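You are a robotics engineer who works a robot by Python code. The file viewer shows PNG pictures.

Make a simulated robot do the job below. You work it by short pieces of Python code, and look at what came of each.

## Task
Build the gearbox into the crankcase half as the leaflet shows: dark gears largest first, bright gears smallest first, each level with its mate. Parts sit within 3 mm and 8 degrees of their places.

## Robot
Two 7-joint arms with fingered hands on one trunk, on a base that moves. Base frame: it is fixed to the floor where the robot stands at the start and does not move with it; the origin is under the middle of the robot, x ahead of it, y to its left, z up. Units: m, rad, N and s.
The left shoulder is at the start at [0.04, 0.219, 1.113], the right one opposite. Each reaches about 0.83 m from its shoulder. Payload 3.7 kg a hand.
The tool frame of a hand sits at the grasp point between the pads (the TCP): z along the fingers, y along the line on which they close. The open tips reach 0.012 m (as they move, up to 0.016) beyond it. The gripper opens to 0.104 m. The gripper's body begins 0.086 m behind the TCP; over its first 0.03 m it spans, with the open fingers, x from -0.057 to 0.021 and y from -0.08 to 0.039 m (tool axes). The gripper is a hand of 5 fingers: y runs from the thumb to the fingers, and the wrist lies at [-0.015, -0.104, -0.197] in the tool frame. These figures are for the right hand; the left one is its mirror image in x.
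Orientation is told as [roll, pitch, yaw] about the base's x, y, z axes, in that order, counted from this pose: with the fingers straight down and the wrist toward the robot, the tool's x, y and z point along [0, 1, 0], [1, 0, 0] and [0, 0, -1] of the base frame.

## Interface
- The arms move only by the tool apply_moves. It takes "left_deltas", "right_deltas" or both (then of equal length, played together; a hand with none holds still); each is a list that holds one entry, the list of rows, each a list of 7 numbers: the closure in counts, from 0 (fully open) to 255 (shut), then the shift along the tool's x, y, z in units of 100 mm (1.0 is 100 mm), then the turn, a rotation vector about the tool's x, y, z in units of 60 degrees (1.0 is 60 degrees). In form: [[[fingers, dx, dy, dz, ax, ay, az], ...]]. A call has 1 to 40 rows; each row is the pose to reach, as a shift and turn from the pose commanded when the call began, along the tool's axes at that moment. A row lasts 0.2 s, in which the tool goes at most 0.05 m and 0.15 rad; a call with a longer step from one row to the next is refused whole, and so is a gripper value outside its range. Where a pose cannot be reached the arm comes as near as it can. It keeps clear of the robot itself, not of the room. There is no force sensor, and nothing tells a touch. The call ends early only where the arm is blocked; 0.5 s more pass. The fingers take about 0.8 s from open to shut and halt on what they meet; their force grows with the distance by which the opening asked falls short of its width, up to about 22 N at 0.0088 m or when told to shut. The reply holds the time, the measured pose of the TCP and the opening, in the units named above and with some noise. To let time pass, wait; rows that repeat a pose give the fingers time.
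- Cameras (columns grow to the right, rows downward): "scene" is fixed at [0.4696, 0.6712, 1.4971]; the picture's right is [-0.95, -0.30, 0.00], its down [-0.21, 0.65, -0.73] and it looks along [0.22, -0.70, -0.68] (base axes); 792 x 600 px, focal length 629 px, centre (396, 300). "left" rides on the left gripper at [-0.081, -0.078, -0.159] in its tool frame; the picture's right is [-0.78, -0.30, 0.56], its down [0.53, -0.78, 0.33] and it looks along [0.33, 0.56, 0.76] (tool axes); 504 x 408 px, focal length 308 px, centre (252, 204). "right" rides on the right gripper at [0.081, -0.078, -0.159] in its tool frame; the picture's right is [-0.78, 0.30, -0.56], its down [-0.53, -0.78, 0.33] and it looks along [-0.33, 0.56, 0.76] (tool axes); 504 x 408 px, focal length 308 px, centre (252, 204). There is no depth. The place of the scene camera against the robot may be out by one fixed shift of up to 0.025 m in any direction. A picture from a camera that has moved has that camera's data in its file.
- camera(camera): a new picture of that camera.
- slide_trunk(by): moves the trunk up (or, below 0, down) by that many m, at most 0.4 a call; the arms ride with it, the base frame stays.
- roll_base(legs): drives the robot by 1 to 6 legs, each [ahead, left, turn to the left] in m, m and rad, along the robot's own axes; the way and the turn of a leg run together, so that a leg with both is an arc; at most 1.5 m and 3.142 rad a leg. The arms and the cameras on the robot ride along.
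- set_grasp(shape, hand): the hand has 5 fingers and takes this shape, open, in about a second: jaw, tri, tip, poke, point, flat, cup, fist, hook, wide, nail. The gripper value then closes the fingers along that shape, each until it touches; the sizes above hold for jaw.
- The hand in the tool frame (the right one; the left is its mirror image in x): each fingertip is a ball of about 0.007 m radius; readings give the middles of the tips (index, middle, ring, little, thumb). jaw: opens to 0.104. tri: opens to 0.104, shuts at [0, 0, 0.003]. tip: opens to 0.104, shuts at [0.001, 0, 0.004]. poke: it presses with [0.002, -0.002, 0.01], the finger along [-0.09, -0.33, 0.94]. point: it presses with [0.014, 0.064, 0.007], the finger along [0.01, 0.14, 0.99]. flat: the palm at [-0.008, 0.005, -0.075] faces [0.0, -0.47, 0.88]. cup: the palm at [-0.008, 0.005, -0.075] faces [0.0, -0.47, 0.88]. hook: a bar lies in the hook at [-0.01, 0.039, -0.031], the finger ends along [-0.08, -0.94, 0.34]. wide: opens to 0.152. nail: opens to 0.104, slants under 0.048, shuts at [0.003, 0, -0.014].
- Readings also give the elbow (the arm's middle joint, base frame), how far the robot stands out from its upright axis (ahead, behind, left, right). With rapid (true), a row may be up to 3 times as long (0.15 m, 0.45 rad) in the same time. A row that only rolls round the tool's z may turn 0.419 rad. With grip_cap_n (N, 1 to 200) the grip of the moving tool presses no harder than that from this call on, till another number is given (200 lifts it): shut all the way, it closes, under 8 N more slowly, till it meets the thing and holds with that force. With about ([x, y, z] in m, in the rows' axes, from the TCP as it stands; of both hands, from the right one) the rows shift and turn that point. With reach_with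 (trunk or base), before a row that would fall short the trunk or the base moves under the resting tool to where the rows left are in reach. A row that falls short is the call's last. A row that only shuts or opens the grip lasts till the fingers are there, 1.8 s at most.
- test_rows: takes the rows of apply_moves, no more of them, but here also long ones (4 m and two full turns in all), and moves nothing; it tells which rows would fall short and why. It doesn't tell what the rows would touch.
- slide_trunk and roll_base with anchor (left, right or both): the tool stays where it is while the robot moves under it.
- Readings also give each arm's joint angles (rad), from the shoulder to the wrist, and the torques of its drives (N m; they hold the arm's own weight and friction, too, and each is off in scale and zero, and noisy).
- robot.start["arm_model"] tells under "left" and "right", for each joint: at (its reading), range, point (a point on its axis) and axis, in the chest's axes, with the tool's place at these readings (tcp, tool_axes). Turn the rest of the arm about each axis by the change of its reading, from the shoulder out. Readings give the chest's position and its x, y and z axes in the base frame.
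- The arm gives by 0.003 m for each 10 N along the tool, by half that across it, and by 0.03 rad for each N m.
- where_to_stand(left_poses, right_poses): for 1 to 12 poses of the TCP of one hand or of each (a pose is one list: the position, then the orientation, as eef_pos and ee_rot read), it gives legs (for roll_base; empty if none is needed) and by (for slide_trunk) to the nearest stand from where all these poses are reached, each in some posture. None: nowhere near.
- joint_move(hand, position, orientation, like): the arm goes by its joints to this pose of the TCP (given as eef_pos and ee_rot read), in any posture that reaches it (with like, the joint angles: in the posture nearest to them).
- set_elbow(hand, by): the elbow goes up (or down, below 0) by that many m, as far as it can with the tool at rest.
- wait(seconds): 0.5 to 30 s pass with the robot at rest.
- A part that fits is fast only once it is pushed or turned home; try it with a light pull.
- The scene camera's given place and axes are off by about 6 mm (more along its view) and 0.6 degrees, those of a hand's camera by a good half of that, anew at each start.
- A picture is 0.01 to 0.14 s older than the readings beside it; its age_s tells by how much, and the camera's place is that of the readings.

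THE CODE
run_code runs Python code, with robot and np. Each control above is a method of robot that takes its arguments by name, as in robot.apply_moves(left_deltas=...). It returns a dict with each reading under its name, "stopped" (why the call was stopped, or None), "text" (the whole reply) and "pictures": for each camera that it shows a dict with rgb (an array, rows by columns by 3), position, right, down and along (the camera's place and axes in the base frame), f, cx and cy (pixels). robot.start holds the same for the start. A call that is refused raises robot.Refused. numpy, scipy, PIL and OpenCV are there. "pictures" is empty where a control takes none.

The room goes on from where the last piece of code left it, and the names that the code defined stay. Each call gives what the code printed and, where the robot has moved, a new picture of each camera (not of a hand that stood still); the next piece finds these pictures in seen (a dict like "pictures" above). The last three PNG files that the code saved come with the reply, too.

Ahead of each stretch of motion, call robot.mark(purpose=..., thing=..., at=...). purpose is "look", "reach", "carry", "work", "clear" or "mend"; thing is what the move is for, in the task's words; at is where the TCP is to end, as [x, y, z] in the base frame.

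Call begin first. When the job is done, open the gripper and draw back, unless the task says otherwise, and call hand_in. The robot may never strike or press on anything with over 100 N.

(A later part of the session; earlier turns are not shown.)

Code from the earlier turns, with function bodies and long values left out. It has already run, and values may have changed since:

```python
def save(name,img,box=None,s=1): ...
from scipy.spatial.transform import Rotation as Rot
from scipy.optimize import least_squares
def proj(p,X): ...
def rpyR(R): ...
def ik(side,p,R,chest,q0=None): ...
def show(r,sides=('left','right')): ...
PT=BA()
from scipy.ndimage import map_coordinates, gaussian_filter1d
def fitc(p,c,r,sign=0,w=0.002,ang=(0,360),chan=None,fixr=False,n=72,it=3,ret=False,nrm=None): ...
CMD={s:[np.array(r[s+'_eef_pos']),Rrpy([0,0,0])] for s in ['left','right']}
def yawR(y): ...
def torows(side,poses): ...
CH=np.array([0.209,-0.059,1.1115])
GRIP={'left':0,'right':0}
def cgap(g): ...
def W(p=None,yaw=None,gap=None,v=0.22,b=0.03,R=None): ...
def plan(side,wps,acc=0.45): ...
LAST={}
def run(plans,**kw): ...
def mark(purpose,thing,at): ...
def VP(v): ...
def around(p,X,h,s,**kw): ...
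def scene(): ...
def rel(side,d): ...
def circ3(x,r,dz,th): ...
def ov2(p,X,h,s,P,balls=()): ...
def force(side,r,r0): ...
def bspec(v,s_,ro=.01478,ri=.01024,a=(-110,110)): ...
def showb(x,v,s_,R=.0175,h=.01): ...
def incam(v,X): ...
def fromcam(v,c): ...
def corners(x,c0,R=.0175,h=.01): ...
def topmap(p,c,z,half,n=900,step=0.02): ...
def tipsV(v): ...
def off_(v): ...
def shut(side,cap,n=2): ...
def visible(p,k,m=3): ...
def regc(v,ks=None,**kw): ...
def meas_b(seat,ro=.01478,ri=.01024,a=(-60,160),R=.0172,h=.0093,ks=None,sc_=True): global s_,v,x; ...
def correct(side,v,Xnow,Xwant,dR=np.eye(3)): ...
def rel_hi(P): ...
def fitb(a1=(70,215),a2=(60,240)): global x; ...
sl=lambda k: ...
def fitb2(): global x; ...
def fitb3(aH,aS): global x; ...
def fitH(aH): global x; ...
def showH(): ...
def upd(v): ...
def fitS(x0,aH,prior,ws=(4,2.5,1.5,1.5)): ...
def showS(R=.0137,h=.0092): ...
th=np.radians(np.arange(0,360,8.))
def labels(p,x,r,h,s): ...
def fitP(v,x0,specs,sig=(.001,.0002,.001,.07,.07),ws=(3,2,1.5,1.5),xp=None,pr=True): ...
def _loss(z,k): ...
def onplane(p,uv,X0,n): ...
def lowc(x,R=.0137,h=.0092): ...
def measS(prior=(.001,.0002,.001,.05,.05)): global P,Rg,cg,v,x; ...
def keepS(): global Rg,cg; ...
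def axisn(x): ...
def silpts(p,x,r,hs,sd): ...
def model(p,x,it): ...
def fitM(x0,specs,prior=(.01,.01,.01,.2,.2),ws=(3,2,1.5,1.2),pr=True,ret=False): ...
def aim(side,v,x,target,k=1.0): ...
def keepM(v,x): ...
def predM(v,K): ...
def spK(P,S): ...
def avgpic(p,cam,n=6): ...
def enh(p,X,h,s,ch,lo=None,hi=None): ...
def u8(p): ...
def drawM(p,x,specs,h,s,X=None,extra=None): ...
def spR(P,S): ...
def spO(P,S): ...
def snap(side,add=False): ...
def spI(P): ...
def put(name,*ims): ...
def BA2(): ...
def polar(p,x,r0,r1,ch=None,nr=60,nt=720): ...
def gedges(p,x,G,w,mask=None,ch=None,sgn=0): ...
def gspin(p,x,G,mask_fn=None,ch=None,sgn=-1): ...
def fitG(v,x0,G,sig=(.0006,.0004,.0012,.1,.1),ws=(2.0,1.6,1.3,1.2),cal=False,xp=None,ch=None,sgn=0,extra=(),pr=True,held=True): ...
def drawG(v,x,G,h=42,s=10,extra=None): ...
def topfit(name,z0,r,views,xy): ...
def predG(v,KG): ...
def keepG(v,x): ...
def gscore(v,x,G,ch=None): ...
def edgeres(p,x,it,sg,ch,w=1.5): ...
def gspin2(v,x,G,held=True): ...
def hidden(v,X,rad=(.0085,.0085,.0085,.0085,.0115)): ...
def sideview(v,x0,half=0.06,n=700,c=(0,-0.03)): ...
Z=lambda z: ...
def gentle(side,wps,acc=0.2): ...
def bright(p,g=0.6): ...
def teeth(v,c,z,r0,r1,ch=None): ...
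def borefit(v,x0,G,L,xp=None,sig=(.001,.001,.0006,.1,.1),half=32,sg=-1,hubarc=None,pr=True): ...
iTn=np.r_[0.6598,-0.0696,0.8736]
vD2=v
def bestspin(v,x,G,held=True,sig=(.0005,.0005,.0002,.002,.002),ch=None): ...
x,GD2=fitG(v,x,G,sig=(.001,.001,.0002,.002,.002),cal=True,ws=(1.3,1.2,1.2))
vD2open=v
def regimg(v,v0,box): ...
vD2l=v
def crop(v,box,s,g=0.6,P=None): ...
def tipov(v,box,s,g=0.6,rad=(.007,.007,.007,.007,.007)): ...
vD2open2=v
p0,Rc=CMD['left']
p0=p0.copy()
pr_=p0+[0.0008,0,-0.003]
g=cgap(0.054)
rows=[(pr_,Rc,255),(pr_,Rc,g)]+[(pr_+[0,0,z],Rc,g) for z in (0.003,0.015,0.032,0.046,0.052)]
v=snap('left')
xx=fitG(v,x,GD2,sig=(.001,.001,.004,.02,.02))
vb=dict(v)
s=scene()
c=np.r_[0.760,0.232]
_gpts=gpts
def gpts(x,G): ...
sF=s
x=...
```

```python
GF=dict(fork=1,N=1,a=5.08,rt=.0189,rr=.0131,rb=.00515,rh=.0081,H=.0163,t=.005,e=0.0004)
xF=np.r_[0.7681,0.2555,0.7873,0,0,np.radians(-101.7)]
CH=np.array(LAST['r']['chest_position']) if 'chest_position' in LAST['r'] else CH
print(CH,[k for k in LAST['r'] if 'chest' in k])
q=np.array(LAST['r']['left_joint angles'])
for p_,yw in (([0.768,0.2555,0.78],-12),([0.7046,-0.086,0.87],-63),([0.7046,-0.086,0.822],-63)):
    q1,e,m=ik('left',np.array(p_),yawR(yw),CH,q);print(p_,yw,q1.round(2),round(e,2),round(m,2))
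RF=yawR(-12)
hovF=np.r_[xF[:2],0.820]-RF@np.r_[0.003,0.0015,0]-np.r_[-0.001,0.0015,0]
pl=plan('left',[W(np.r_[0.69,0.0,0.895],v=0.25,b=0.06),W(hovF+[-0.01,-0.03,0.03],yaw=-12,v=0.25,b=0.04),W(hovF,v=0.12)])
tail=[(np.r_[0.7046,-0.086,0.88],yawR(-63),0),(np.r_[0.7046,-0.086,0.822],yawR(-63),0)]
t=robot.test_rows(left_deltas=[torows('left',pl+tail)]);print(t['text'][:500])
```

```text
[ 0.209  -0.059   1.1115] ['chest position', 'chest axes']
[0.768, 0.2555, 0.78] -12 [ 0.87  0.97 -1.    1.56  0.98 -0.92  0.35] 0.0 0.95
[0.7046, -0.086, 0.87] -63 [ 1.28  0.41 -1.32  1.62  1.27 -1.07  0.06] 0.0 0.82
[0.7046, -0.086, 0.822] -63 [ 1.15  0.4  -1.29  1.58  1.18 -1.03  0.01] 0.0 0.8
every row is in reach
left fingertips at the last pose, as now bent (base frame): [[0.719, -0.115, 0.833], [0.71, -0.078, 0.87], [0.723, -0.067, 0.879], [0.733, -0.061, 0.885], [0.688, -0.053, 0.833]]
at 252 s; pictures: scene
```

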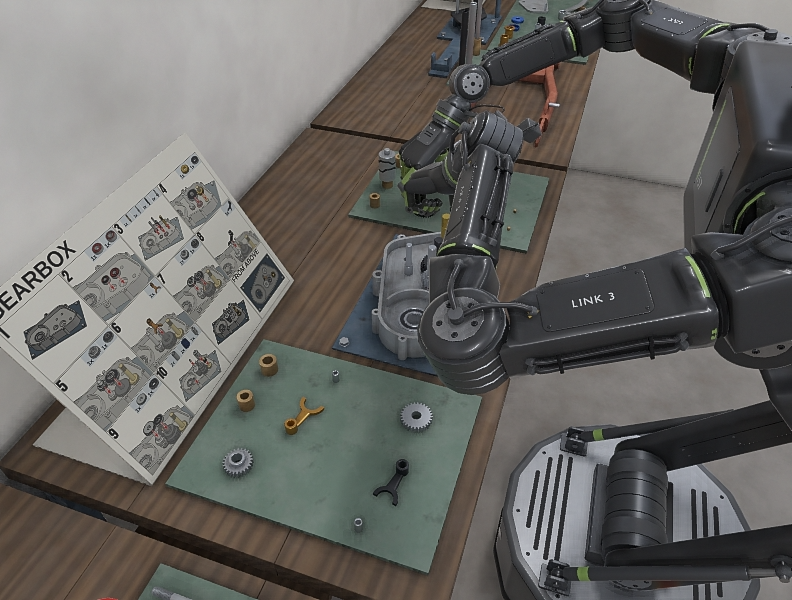

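```python
mark('reach','orange fork',hovF)
r=run({'left':pl})
r=robot.set_grasp(shape='jaw',hand='left');LAST['r']=r;GRIP['left']=0;show(r,('left',))
v=snap('left');v['p']=avgpic(v['p'],'left',4);regc(v,['ofork','e','f','dfar']);vFpre=v
x=fitG(v,xF,GF,sig=(.002,.002,.0001,.001,.001),held=False)
put('a.png',drawG(v,x,GF,h=90,s=5))
```

```text
left t 255.2 rows 11 pos [764.5 253.6 821.1] err [-2.5  2.2  1.1] rot [ -0.1  -0.3 -12.1] gap 0.0543 q [ 1.01  1.03 -1.11  1.64  1.05 -0.94  0.41]
   tips [[0.8, 34.0, -9.7], [8.4, -3.2, -46.4], [25.0, -7.8, -56.0], [37.1, -8.1, -62.1], [0.9, -34.3, -10.3]]
t 256.1 stopped None
left [0.7644 0.2534 0.8207] [ -0.06  -0.29 -12.15] gap 0.0942 jaw q [ 1.01  1.03 -1.11  1.64  1.05 -0.94  0.41]
   tips [[-5.1, 56.8, 3.3], [10.9, 52.0, 4.5], [27.6, 50.0, 1.7], [43.8, 49.2, -14.5], [-1.2, -58.9, 2.3]]
left tcp(cam) [765.52 254.17 821.11] -cmd [-1.49  2.8   1.11] rot [ -0.11  -0.24 -12.13]
reg ['ofork'] res px [ 0.03 -0.02] 
  tcp [765.47 252.86 820.61] -cmd [-1.54  1.48  0.61] [ -0.22  -0.24 -12.18]
c [768.11 255.76 787.29] tilt [ 0. -0.] spin -102.1 moved in tool [ 0.26 -0.04  0.01] res ['-0.12/0.24/13', '0.55/0.55/25', '-0.53/0.53/8', '0.09/0.12/36', '-0.26/0.29/24']
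at 257 s; pictures: scene, left, a.png
```

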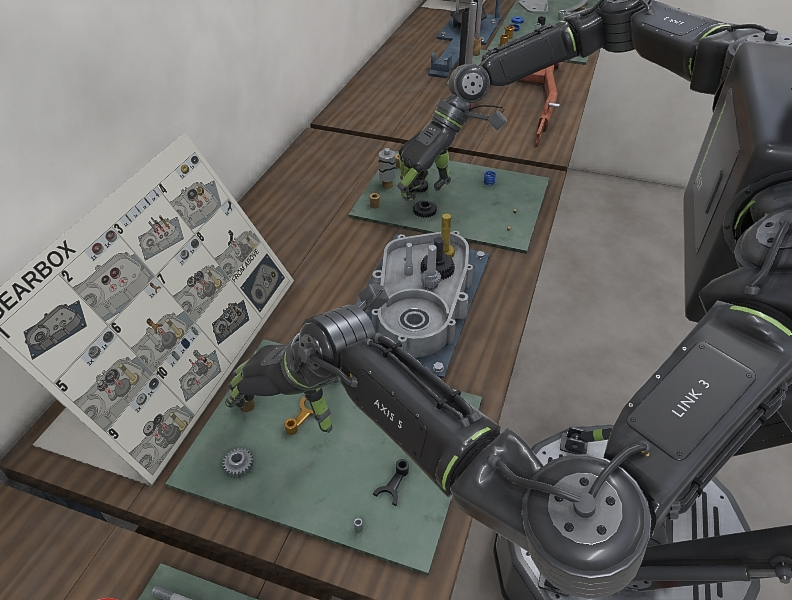

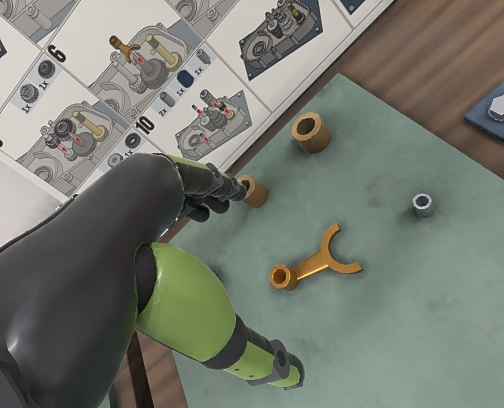

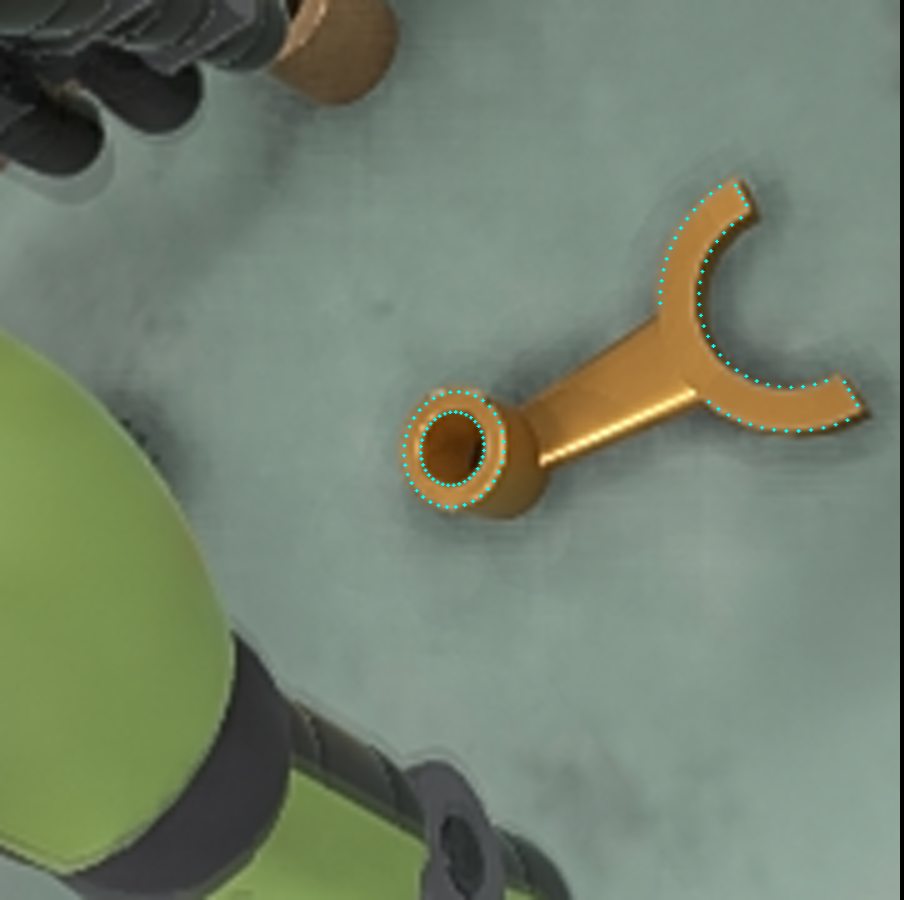

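```python
xF,GF=fitG(vFpre,x,GF,sig=(.002,.002,.0001,.001,.001),held=False,cal=True);print(GF);GF['e']=0.0005
d=xF[:3]-(vFpre['t2']+vFpre['R2']@np.r_[0.003,0.0015,0])
pg=CMD['left'][0]+np.r_[d[:2],0];pg[2]=0.7795
mark('reach','orange fork',pg);free=LAST['r']
p0=CMD['left'][0].copy();g=cgap(0.028)
rows=[(p0+(pg-p0)*s,RF,g*c) for s,c in ((0.08,.3),(0.25,.6),(0.5,.9),(0.75,1),(0.93,1),(1.0,1))]
r=run({'left':rows});print(force('left',r,free).round(1))
v=snap('left');regc(v,['ofork']);vFopen=v
x=fitG(v,xF,GF,sig=(.002,.002,.0001,.001,.001));print('in tool',v['R2'].T@(x[:3]-v['t2'])*1000)
put('a.png',crop(v,(180,170,360,340),5,g=0.8,P=gpts(x,GF)[0]))
```

```text
c [768.13 255.65 787.29] tilt [ 0. -0.] spin -102.0 moved in tool [-0.11  0.04  0.  ] res ['-0.05/0.19/13', '0.05/0.24/25', '-0.56/0.56/8', '-0.01/0.06/36', '-0.05/0.24/25']
{'fork': 1, 'N': 1, 'a': np.float64(5.066546032534084), 'rt': np.float64(0.019060313428650482), 'rr': np.float64(0.013482774896968325), 'rb': np.float64(0.005232166958501856), 'rh': np.float64(0.008253788787232237), 'H': 0.0163, 't': 0.005, 'e': 0.0004}
left t 259.5 rows 6 pos [766.5 252.5 781.2] err [-1.1  0.9  1.7] rot [ -0.1  -0.3 -12.1] gap 0.0295 q [ 0.96  1.   -1.16  1.58  1.   -0.85  0.42]
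   tips [[-5.8, 18.6, 3.5], [11.4, 21.6, 3.9], [26.5, 21.4, 0.1], [43.1, 23.8, -11.8], [0.0, -21.2, 2.2]]
[-1.3  0.   2.2]
left tcp(cam) [765.68 252.99 780.46] -cmd [-1.88  1.44  0.96] rot [ -0.17  -0.19 -12.15]
reg ['ofork'] res px [-0.01 -0.03] 
  tcp [766.81 252.34 780.91] -cmd [-0.75  0.79  1.41] [ -0.18  -0.28 -12.2 ]
c [768.12 255.62 787.29] tilt [0. 0.] spin -102.1 moved in tool [-0.02  0.    0.  ] res ['0.03/0.24/18', '0.01/0.24/25', '-0.50/0.50/8', '-0.00/0.18/36', '-0.12/0.24/25']
in tool [ 3.46473883  0.61932988 -6.39018708]
at 259 s; pictures: scene, left, a.png
```

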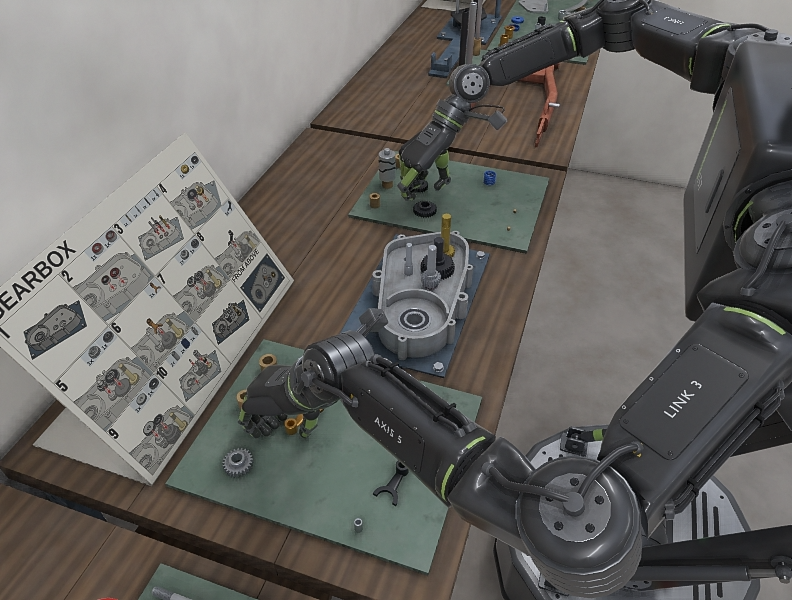

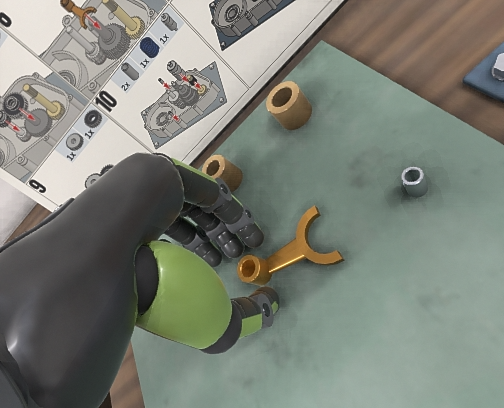

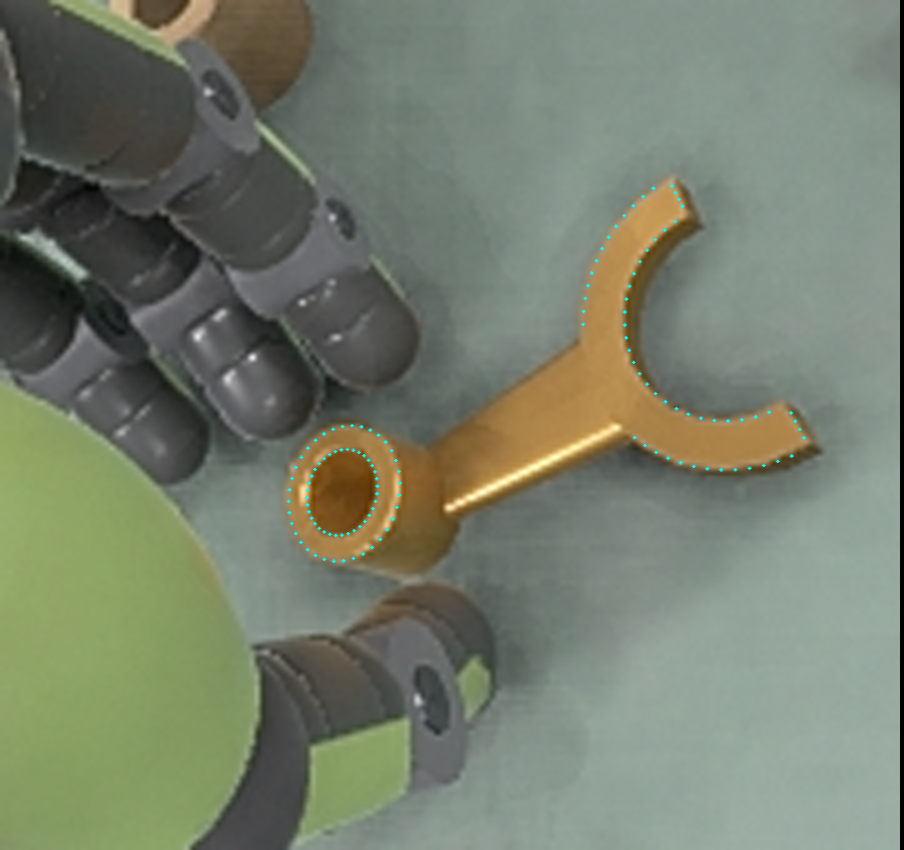

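```python
r=shut('left',6,2)
v=snap('left');regimg(v,vFopen,[(255,70,330,140),(390,160,440,205),(100,10,260,130)]);vFgrip=v
x=fitG(v,xF,GF,sig=(.003,.003,.001,.05,.05),ws=(5,3,2,1.5,1.2));print('in tool',v['R2'].T@(x[:3]-v['t2'])*1000);xFg=x
a=crop(v,(180,170,360,340),5,g=0.8,P=gpts(x,GF)[0])
put('a.png',a)
```

```text
left t 261.0 rows 2 pos [766.4 252.3 780.9] err [-1.2  0.7  1.4] rot [ -0.1  -0.3 -12.1] gap 0.0117 q [ 0.96  1.   -1.16  1.58  1.   -0.85  0.42]
   tips [[-5.6, 11.9, 4.0], [10.7, 11.2, 3.9], [26.3, 6.9, -0.5], [42.3, 8.8, -11.5], [-0.2, -13.9, 2.8]]
left tcp(cam) [765.59 252.73 780.14] -cmd [-1.97  1.18  0.64] rot [ -0.18  -0.19 -12.16]
flow [-0.56 -0.13] 60 tcp [766.76 252.19 780.65] [ -0.21  -0.22 -12.23]
c [769.07 255.93 787.42] tilt [0.2 1.3] spin -101.9 moved in tool [ 0.47  0.86 -0.13] res ['-0.14/0.15/17', '0.07/0.17/25', '-0.67/0.67/8', '-0.12/0.12/12', '-0.21/0.26/17']
in tool [ 4.11987351  1.48625476 -6.77795452]
at 261 s; pictures: scene, left, a.png
```

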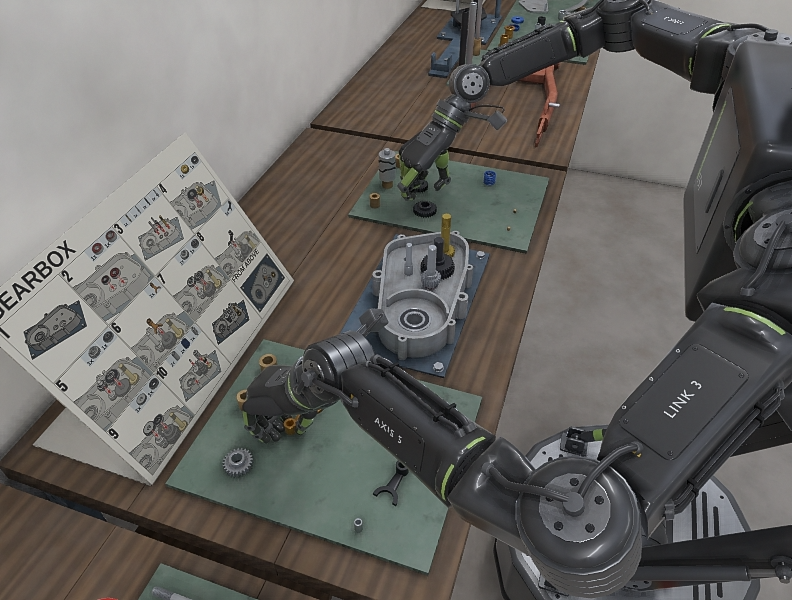

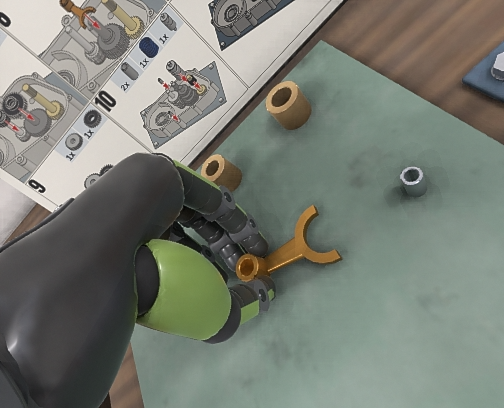

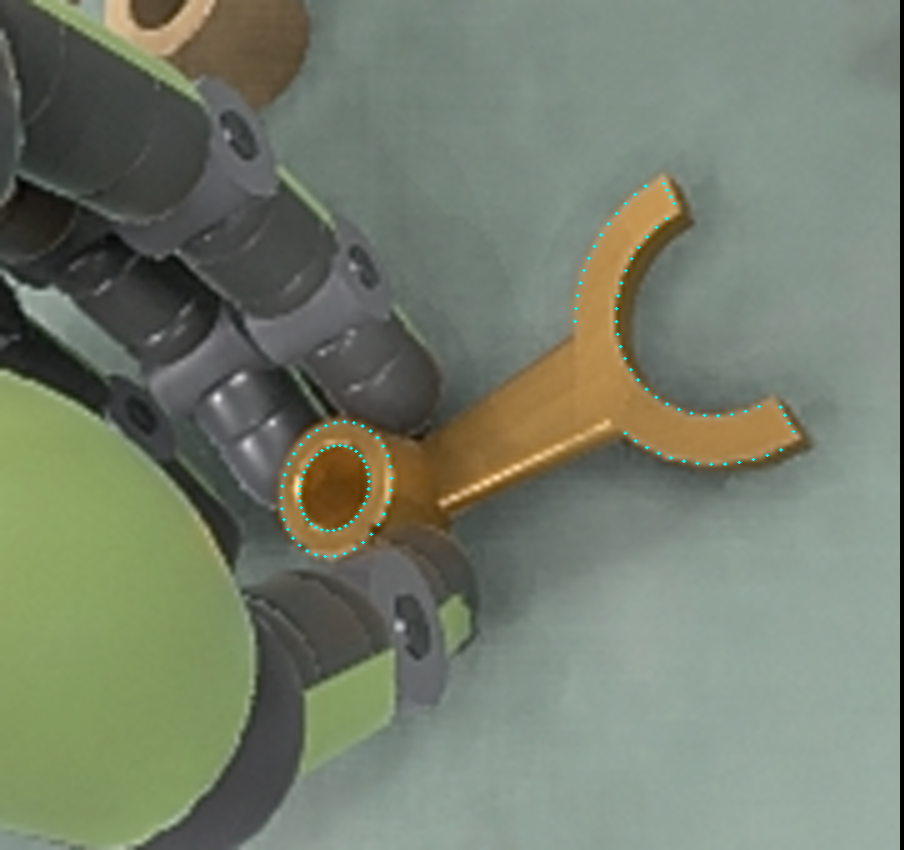

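```python
KF=keepG(vFgrip,xFg)
rodT=np.r_[0.7046,-0.0861,0.8562]
mark('carry','orange fork',rodT+[0,0,0.017])
p0=CMD['left'][0].copy()
r=run({'left':[(p0+[0,0,z],RF,255) for z in (0.003,0.011,0.022,0.032)]})
v=snap('left');v['p']=avgpic(v['p'],'left',3);v['t2'],v['R2']=v['t'],v['R']
xp=predG(v,KF);print((xp[:3]*1000).round(2),np.degrees(xp[3:]).round(1))
x=fitG(v,xp,GF,sig=(.001,.001,.001,.15,.15),ws=(6,4,3,2,1.5,1.2))
put('a.png',crop(v,(200,180,360,310),6,g=0.8,P=gpts(xp,GF)[0]),crop(v,(200,180,360,310),6,g=0.8,P=gpts(x,GF)[0]))
```

```text
left t 262.3 rows 4 pos [766.  253.1 813.9] err [-1.6  1.5  2.4] rot [  0.1  -0.3 -12.1] gap 0.0109 q [ 1.01  1.03 -1.13  1.62  1.04 -0.92  0.41]
   tips [[-5.8, 10.7, 3.0], [12.3, 11.0, 3.9], [26.3, 6.9, -0.5], [42.3, 8.8, -11.5], [-0.2, -13.9, 2.8]]
left tcp(cam) [766.13 253.39 813.5 ] -cmd [-1.43  1.84  2.  ] rot [ -0.02  -0.21 -12.15]
[768.43 257.12 820.28] [   0.4    1.3 -101.8]
c [768.47 256.87 819.99] tilt [5.7 0.6] spin -101.0 moved in tool [-0.24  0.09  0.28] res ['-0.07/0.12/26', '-0.12/0.14/23', '-0.19/0.19/3', '-0.03/0.22/14', '-0.03/0.40/15']
at 262 s; pictures: scene, left, a.png
```

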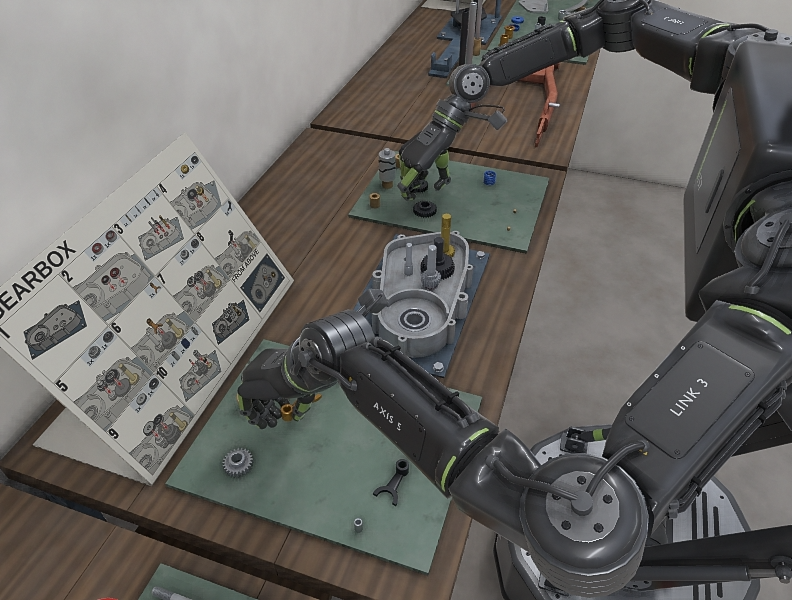

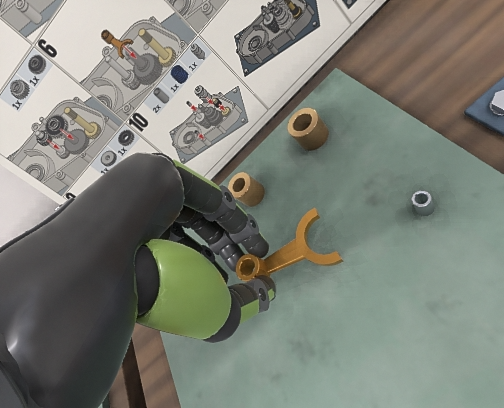

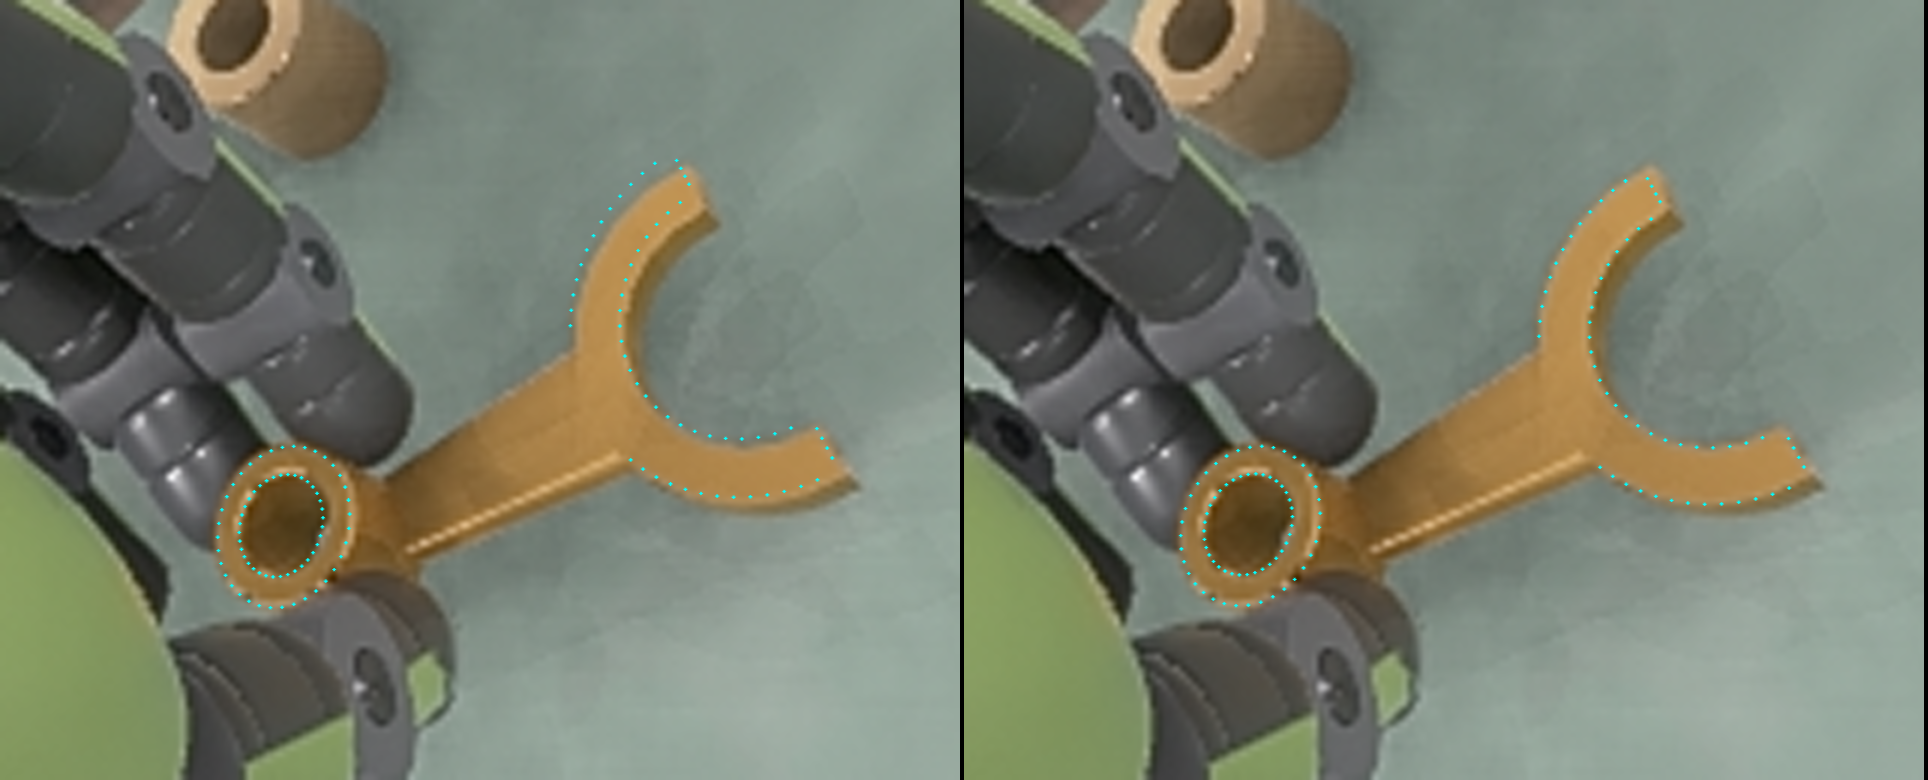

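```python
vFl=v;xFl=x.copy();KF=keepG(v,x)
def poseR(x): return Rot.from_rotvec([x[3],x[4],0]).as_matrix()@Rot.from_rotvec([0,0,x[5]]).as_matrix()
oTn=np.r_[0.6594,-0.1092,0.8598]
angO=np.arctan2(oTn[1]-rodT[1],oTn[0]-rodT[0]);print(np.degrees(angO),np.hypot(*(oTn-rodT)[:2]))
xe=x.copy();xe[3]=np.radians(4.5)
dR=Rot.from_rotvec([0,0,angO]).as_matrix()@poseR(xe).T
Rh=dR@CMD['left'][1];inT=v['R2'].T@(x[:3]-v['t2'])
hov=rodT+[0,0,0.0163+0.007]-Rh@inT-np.r_[-0.001,0.0015,0.001];print(hov,np.degrees(rpyR(Rh)))
mark('carry','orange fork',hov)
pl=plan('left',[W(np.r_[0.755,0.17,0.885],v=0.18,b=0.06),W(np.r_[hov[0]+0.003,hov[1]+0.002,0.905],R=Rh,v=0.2,b=0.02),W(hov+[0,0,0.008],v=0.07,b=0.004),W(hov,v=0.03)],acc=0.3)
print(len(pl),[np.round(p[0]*1000).tolist() for p in pl])
r=run({'left':pl})
v=snap('left');v['p']=avgpic(v['p'],'left',4);regc(v,['a','b','c','dnear','drum']);vFh=v
xp=predG(v,KF);print((xp[:3]*1000).round(2),np.degrees(xp[3:]).round(1))
x=fitG(v,xp,GF,sig=(.001,.001,.001,.15,.15),ws=(5,3,2,1.5,1.2))
s=scene();s['p']=avgpic(s['p'],'scene',4)
put('a.png',crop(v,(200,180,360,330),6,g=0.8,P=gpts(x,GF)[0]),ov2(u8(VP(s)),x[:3]+[-0.02,-0.01,-0.02],40,10,gpts(x,GF)[0][::3]))
```

```text
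-152.9301532543662 0.050760713154958746
[ 0.70106141 -0.08825203  0.87228003] [ -4.28081343  -1.5074081  -63.89834337]
18 [[767.0, 245.0, 818.0], [764.0, 230.0, 831.0], [761.0, 207.0, 851.0], [756.0, 180.0, 871.0], [751.0, 152.0, 884.0], [746.0, 126.0, 888.0], [741.0, 102.0, 890.0], [737.0, 77.0, 892.0], [732.0, 53.0, 894.0], [727.0, 28.0, 896.0], [722.0, 4.0, 898.0], [717.0, -20.0, 900.0], [712.0, -45.0, 902.0], [708.0, -68.0, 904.0], [704.0, -84.0, 902.0], [702.0, -88.0, 888.0], [701.0, -88.0, 877.0], [701.0, -88.0, 872.0]]
left t 267.1 rows 18 pos [700.8 -86.7 872.7] err [-0.3  1.6  0.4] rot [ -4.2  -1.4 -63.8] gap 0.0104 q [ 1.2   0.42 -1.22  1.61  1.31 -1.1  -0.  ]
   tips [[-5.6, 11.0, 4.1], [11.5, 11.2, 4.1], [26.3, 6.9, -0.5], [42.3, 8.8, -11.5], [-0.2, -13.9, 2.8]]
left tcp(cam) [700.75 -85.92 872.14] -cmd [-0.32  2.33 -0.14] rot [ -4.14  -1.41 -63.83]
reg ['a', 'b', 'c', 'dnear', 'drum'] res px [-0.12 -0.04 -0.12  0.11 -0.14  0.    0.12  0.12  0.36 -0.38] 
  tcp [699.4  -84.98 872.78] -cmd [-1.66  3.27  0.5 ] [ -4.23  -1.34 -63.8 ]
[703.94 -84.35 878.99] [   1.2   -0.9 -152.7]
c [703.6  -84.23 879.53] tilt [ 4.5 -1. ] spin -154.7 moved in tool [-0.29 -0.24 -0.52] res ['-0.08/0.17/21', '-0.06/0.20/24', '-0.58/0.58/8', '0.13/0.23/13', '-0.14/0.32/14']
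at 267 s; pictures: scene, left, a.png
```

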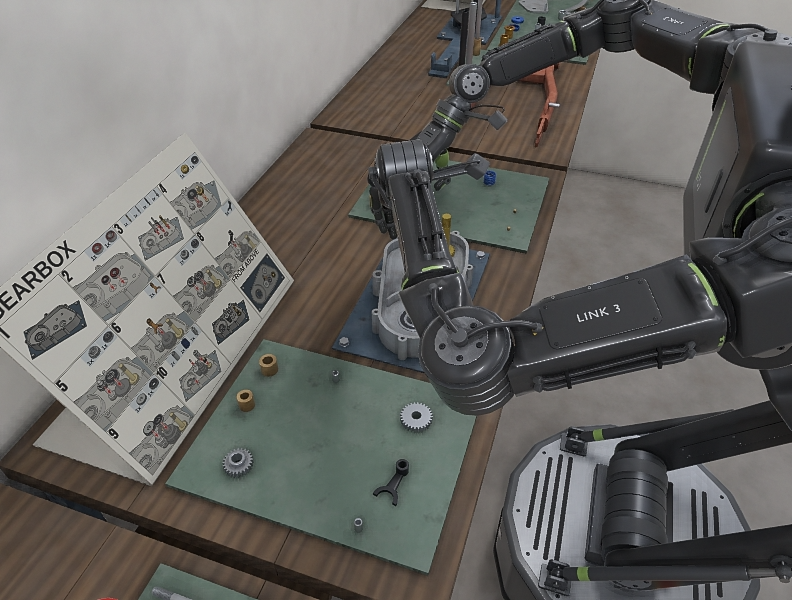

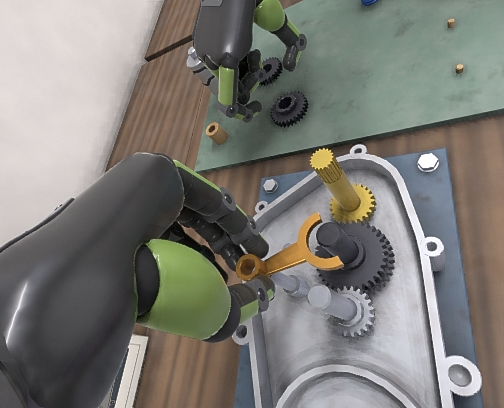

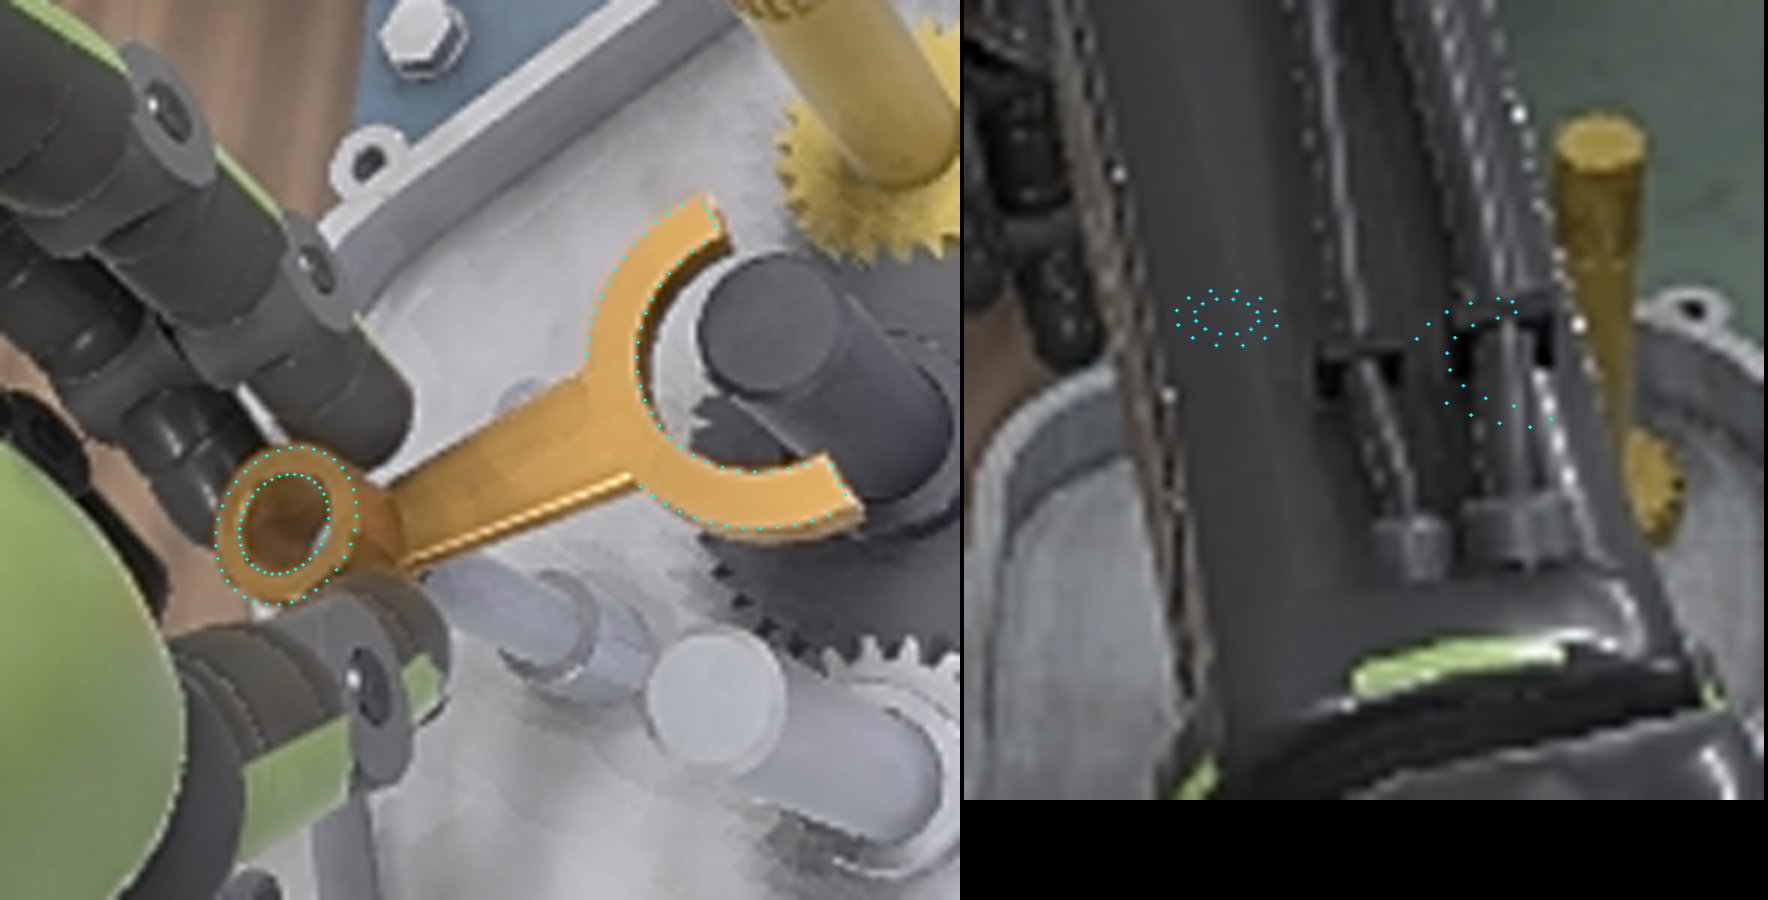

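```python
def forksil(p,x,G):
    """silhouette and crease points: returns X, normal, tangent, kind"""
    R=poseR(x);C=R.T@(p['position']-x[:3]);L=G['a']/100;zt=-G['H']+G['t'];zb=-G['H']
    ai=np.radians(np.arange(96,266,6.));ao=np.radians(np.r_[np.arange(96,152,4.),np.arange(210,266,4.)])
    ye=np.r_[np.linspace(G['rr']+.0012,G['rt']-.0012,4),-np.linspace(G['rr']+.0012,G['rt']-.0012,4)]
    P=np.vstack([np.c_[L+G['rt']*np.cos(ao),G['rt']*np.sin(ao),0*ao],np.c_[L+G['rr']*np.cos(ai),G['rr']*np.sin(ai),0*ai],np.c_[L+G['e']+0*ye,ye,0*ye]])
    A=np.r_[ao,ai+np.pi,0*ye];n=np.c_[np.cos(A),np.sin(A),0*A];k=np.r_[0*ao,0*ai+1,0*ye+2]
    vis=((C-P)*n).sum(1)>0;P[:,2]=np.where(vis,zb,zt)
    tg=np.cross([0,0,1],n);a0=np.arctan2(C[1],C[0])
    tb=a0+np.pi+np.radians(np.arange(-85,86,8.));P2=np.c_[G['rh']*np.cos(tb),G['rh']*np.sin(tb),0*tb-.0004];n2=np.c_[np.cos(tb),np.sin(tb),0*tb]
    hs=np.linspace(-.002,-.010,7);Ps=[];ns=[]
    for sgn in (1,-1):
        a=a0+sgn*np.arccos(G['rh']/np.hypot(C[0],C[1]));Ps.append(np.c_[G['rh']*np.cos(a)+0*hs,G['rh']*np.sin(a)+0*hs,hs]);ns.append(np.tile([np.cos(a),np.sin(a),0],(len(hs),1)))
    P=np.vstack([P,P2]+Ps);tg=np.vstack([tg,np.cross([0,0,1],n2),np.tile([0,0,1.],(2*len(hs),1))]);n=np.vstack([n,n2]+ns);k=np.r_[k,0*tb+3,0*hs+4,0*hs+5].astype(int)
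    return x[:3]+P@R.T,n@R.T,tg@R.T,k
def fitF(v,x0,G,img,sig=(.001,.001,.001,.15,.15),ws=(3,2,1.5,1.3),cal=(),xp=None,pr=True,skip=(),sgn=-1):
    p=VP(v);x=np.array(x0,float);xp=x.copy() if xp is None else xp;G=dict(G);sig=np.array(sig)
    for w in ws:
        X,n,tg,k=forksil(p,x,G);U=proj(p,X);T=proj(p,X+tg*1e-4)-U;N=np.stack([T[:,1],-T[:,0]],-1);N/=np.linalg.norm(N,axis=1)[:,None];N*=np.sign(((proj(p,X+n*1e-4)-U)*N).sum(1))[:,None]
        t=np.linspace(-w,w,41);Q=U[:,None]+N[:,None]*t[None,:,None]-0.5
        I=map_coordinates(img,[Q[...,1],Q[...,0]],order=3,mode='nearest');Gd=gaussian_filter1d(I,2,axis=1,order=1,mode='nearest');Gd=Gd*sgn if sgn else np.abs(Gd)
        j=Gd.argmax(1);g=Gd.max(1);ok=(j>0)&(j<40)&(g>0.3*np.median(g))&~np.isin(k,skip);E=(U+N*t[j][:,None])[ok];Nn=N[ok]
        def f(y):
            g=dict(G);g.update({c:y[6+i] for i,c in enumerate(cal)})
            return np.r_[((proj(p,forksil(p,y[:6],g)[0][ok])-E)*Nn).sum(1),np.r_[v['R2'].T@(y[:3]-xp[:3]),y[3:5]-xp[3:5]]/sig*0.4]
        s_=least_squares(f,np.r_[x,[G[c] for c in cal]],loss=lambda z:_loss(z,5),f_scale=0.25,x_scale=[.001]*3+[.02]*3+[.1 if c=='a' else .001 for c in cal]);x=s_.x[:6];G.update({c:s_.x[6+i] for i,c in enumerate(cal)})
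    res=s_.fun[:ok.sum()];kk=k[ok];nn=axisn(x);arm=np.r_[np.cos(x[5]),np.sin(x[5]),0]
    if pr: print('c',(x[:3]*1000).round(2),'tilt',np.degrees(x[3:5]).round(1),'droop %.1f roll %.1f'%(np.degrees(nn@arm),np.degrees(nn@np.cross([0,0,1],arm))),'spin %.1f'%np.degrees(x[5]),'moved',(v['R2'].T@(x[:3]-xp[:3])*1000).round(2),['%.2f/%.2f/%d'%(np.median(res[kk==i]),np.median(np.abs(res[kk==i])),(kk==i).sum()) for i in np.unique(kk)])
    return (x,G) if cal else x
def orange(v): im=v['p']['rgb'].astype(np.float32);return (im[...,0]-im[...,2])/(im[...,0]+im[...,2]+60)*100
GS=dict(GF);GS['rh']=.0087
_,GS=fitF(vFopen,xF,GS,orange(vFopen),sig=(.001,.001,.0001,.001,.001),cal=('a','rt','rr','rh','e'));print(GS)
for vv,x0 in ((vFpre,xF),(vFopen,xF),(vFgrip,xFg),(vFl,xFl),(vFh,x)):
    y=fitF(vv,x0,GS,orange(vv),sig=(.001,.001,.0005,.15,.15))
put('a.png',crop(vFh,(225,195,360,300),7,g=0.8,P=np.vstack([forksil(VP(vFh),y,GS)[0],circ3(y[:5],.0052,-.0155,th)])),crop(vFopen,(225,195,360,300),7,g=0.8,P=forksil(VP(vFopen),xF,GS)[0]))
```

```text
c [769.04 255.8  787.3 ] tilt [0. 0.] droop 0.0 roll 0.0 spin -102.6 moved [ 0.34  0.86 -0.  ] ['-0.07/0.47/28', '-0.01/0.19/29', '-0.01/0.18/8', '-0.09/0.20/22', '0.24/0.24/7', '0.07/0.32/7']
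{'fork': 1, 'N': 1, 'a': np.float64(4.99920203175698), 'rt': np.float64(0.018561393136563742), 'rr': np.float64(0.012826688552025265), 'rb': np.float64(0.005232166958501856), 'rh': np.float64(0.008323468539190281), 'H': 0.0163, 't': 0.005, 'e': np.float64(0.0014757681076312118)}
c [768.32 255.67 787.36] tilt [ 1.8 -1.2] droop 2.0 roll -0.8 spin -101.7 moved [ 0.06  0.19 -0.07] ['0.25/0.30/28', '0.04/0.32/29', '-0.00/0.26/8', '-0.03/0.25/22', '0.10/0.13/7', '0.43/0.43/7']
c [769.07 255.81 787.36] tilt [-0.2  0.7] droop -0.3 roll 0.6 spin -102.6 moved [ 0.36  0.89 -0.07] ['-0.09/0.43/28', '0.08/0.21/29', '-0.00/0.19/8', '-0.10/0.20/22', '0.20/0.20/7', '0.07/0.58/7']
c [770.05 255.86 787.97] tilt [1.  0.8] droop 0.8 roll 1.0 spin -102.5 moved [ 0.14  0.97 -0.55] ['0.00/0.38/28', '0.01/0.20/29', '-0.07/0.20/8', '-0.10/0.19/22', '-0.26/0.52/7', '0.33/0.39/7']
c [769.41 256.78 820.12] tilt [ 5.2 -0.8] droop 5.2 roll 0.4 spin -102.4 moved [ 0.11  0.95 -0.12] ['0.16/0.29/28', '0.07/0.18/29', '-0.11/0.26/8', '-0.05/0.20/22', '-0.15/0.34/7', '-0.05/0.37/7']
c [703.5  -85.07 880.39] tilt [ 5.  -3.5] droop 5.3 roll 3.1 spin -154.4 moved [-0.52  0.73 -0.81] ['0.29/0.29/28', '0.27/0.33/29', '-0.38/0.60/8', '-0.17/0.29/22', '0.58/0.66/7', '-0.18/0.18/7']
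at 267 s; pictures: a.png
```

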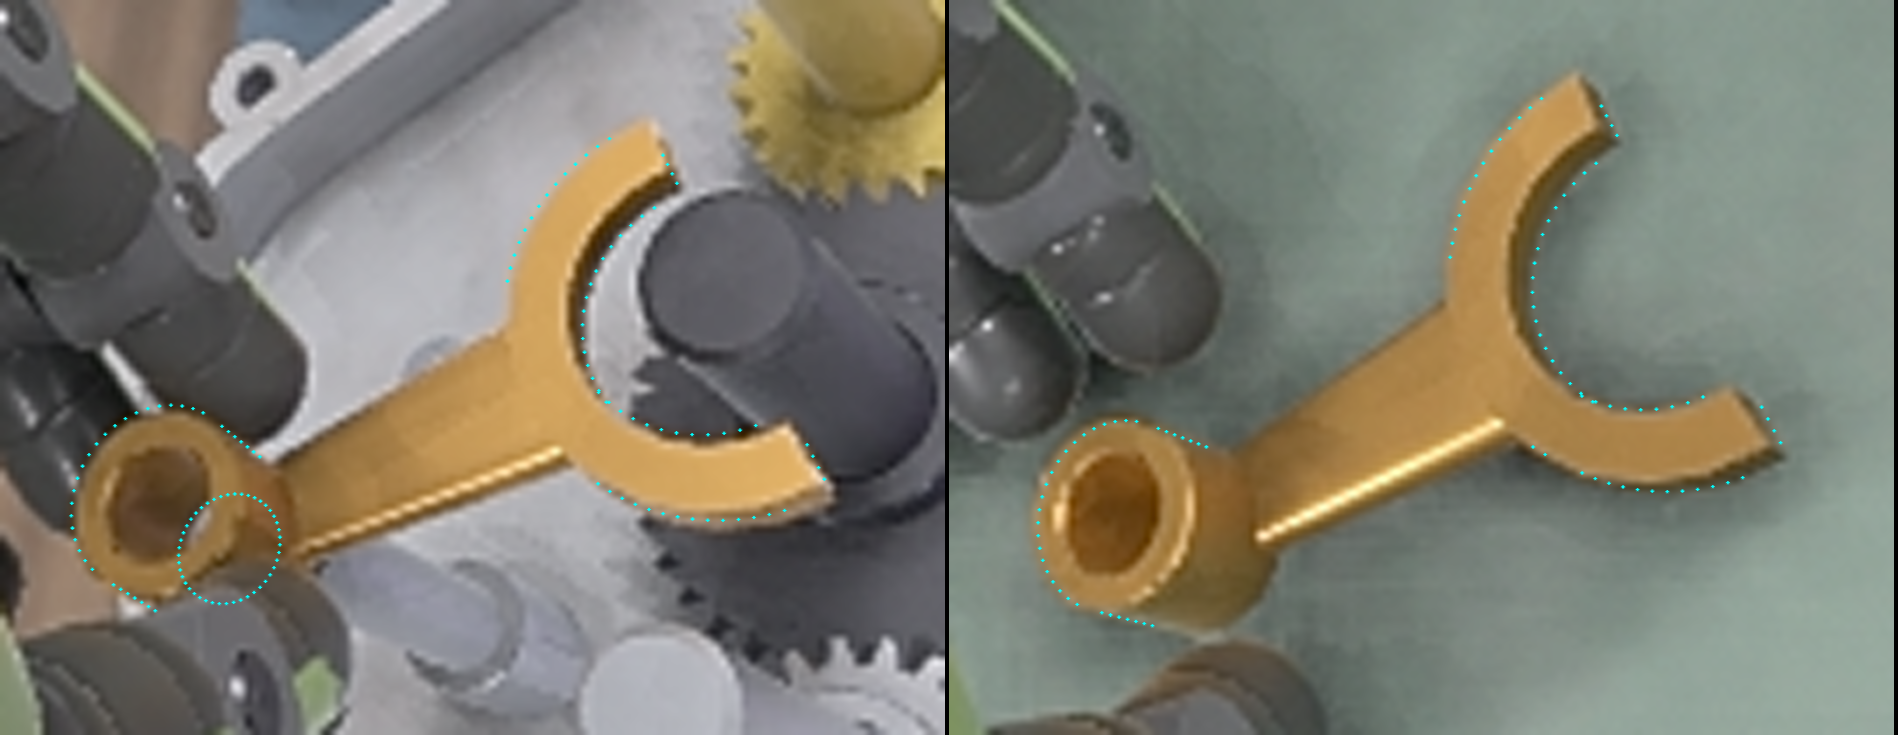

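```python
v=vFh;v['obs'].pop('drum',None);regc(v,['a','b','c','dnear']);P=VP(v)
for k,r_,X in (('oT',.0075,oTn),('iT',.0062,iTn),('kT',.0072,PT['kT'])):
    f=fitc(P,X,r_,0 if k!='kT' else -1,0.0015,chan=None if k!='kT' else [1,0,-1]);print(k,(f[0]*1000).round(2),round(f[1]*2000,1),round(f[2],2))
x=fitG(v,x,GF,sig=(.001,.001,.0007,.15,.15),ws=(2,1.5,1.2,1.2),xp=predG(v,KF));xFh=x
xr=np.r_[rodT,0,0]
sh=np.vstack([silpts(P,xr,.0046,np.linspace(-.042,-.012,14),s_) for s_ in (1,-1)]+[circ3(xr,.00675,-.0436,th),circ3(xr,.0036,0,th),circ3(np.r_[oTn,0,0],.007,0,th),circ3(np.r_[iTn,0,0],.0055,0,th)])
put('a.png',crop(v,(225,210,360,325),8,g=1.2,P=np.vstack([sh,circ3(x[:5],.0052,-.0155,th)])))
```

```text
reg ['a', 'b', 'c', 'dnear'] res px [ 0.   -0.09 -0.02  0.06 -0.08 -0.03  0.1   0.04] 
  tcp [699.38 -84.94 872.92] -cmd [-1.68  3.31  0.64] [ -4.18  -1.32 -63.77]
oT [ 660.01 -108.99  859.8 ] 14.8 0.14
iT [659.65 -69.12 873.6 ] 12.8 0.18
kT [ 659.33 -154.36  875.42] 15.0 0.14
c [703.67 -84.24 879.46] tilt [ 4.4 -1. ] spin -154.7 moved in tool [-0.22 -0.17 -0.31] res ['-0.10/0.17/21', '-0.07/0.18/24', '-0.57/0.57/8', '0.10/0.19/14', '-0.17/0.33/14']
at 267 s; pictures: a.png
```

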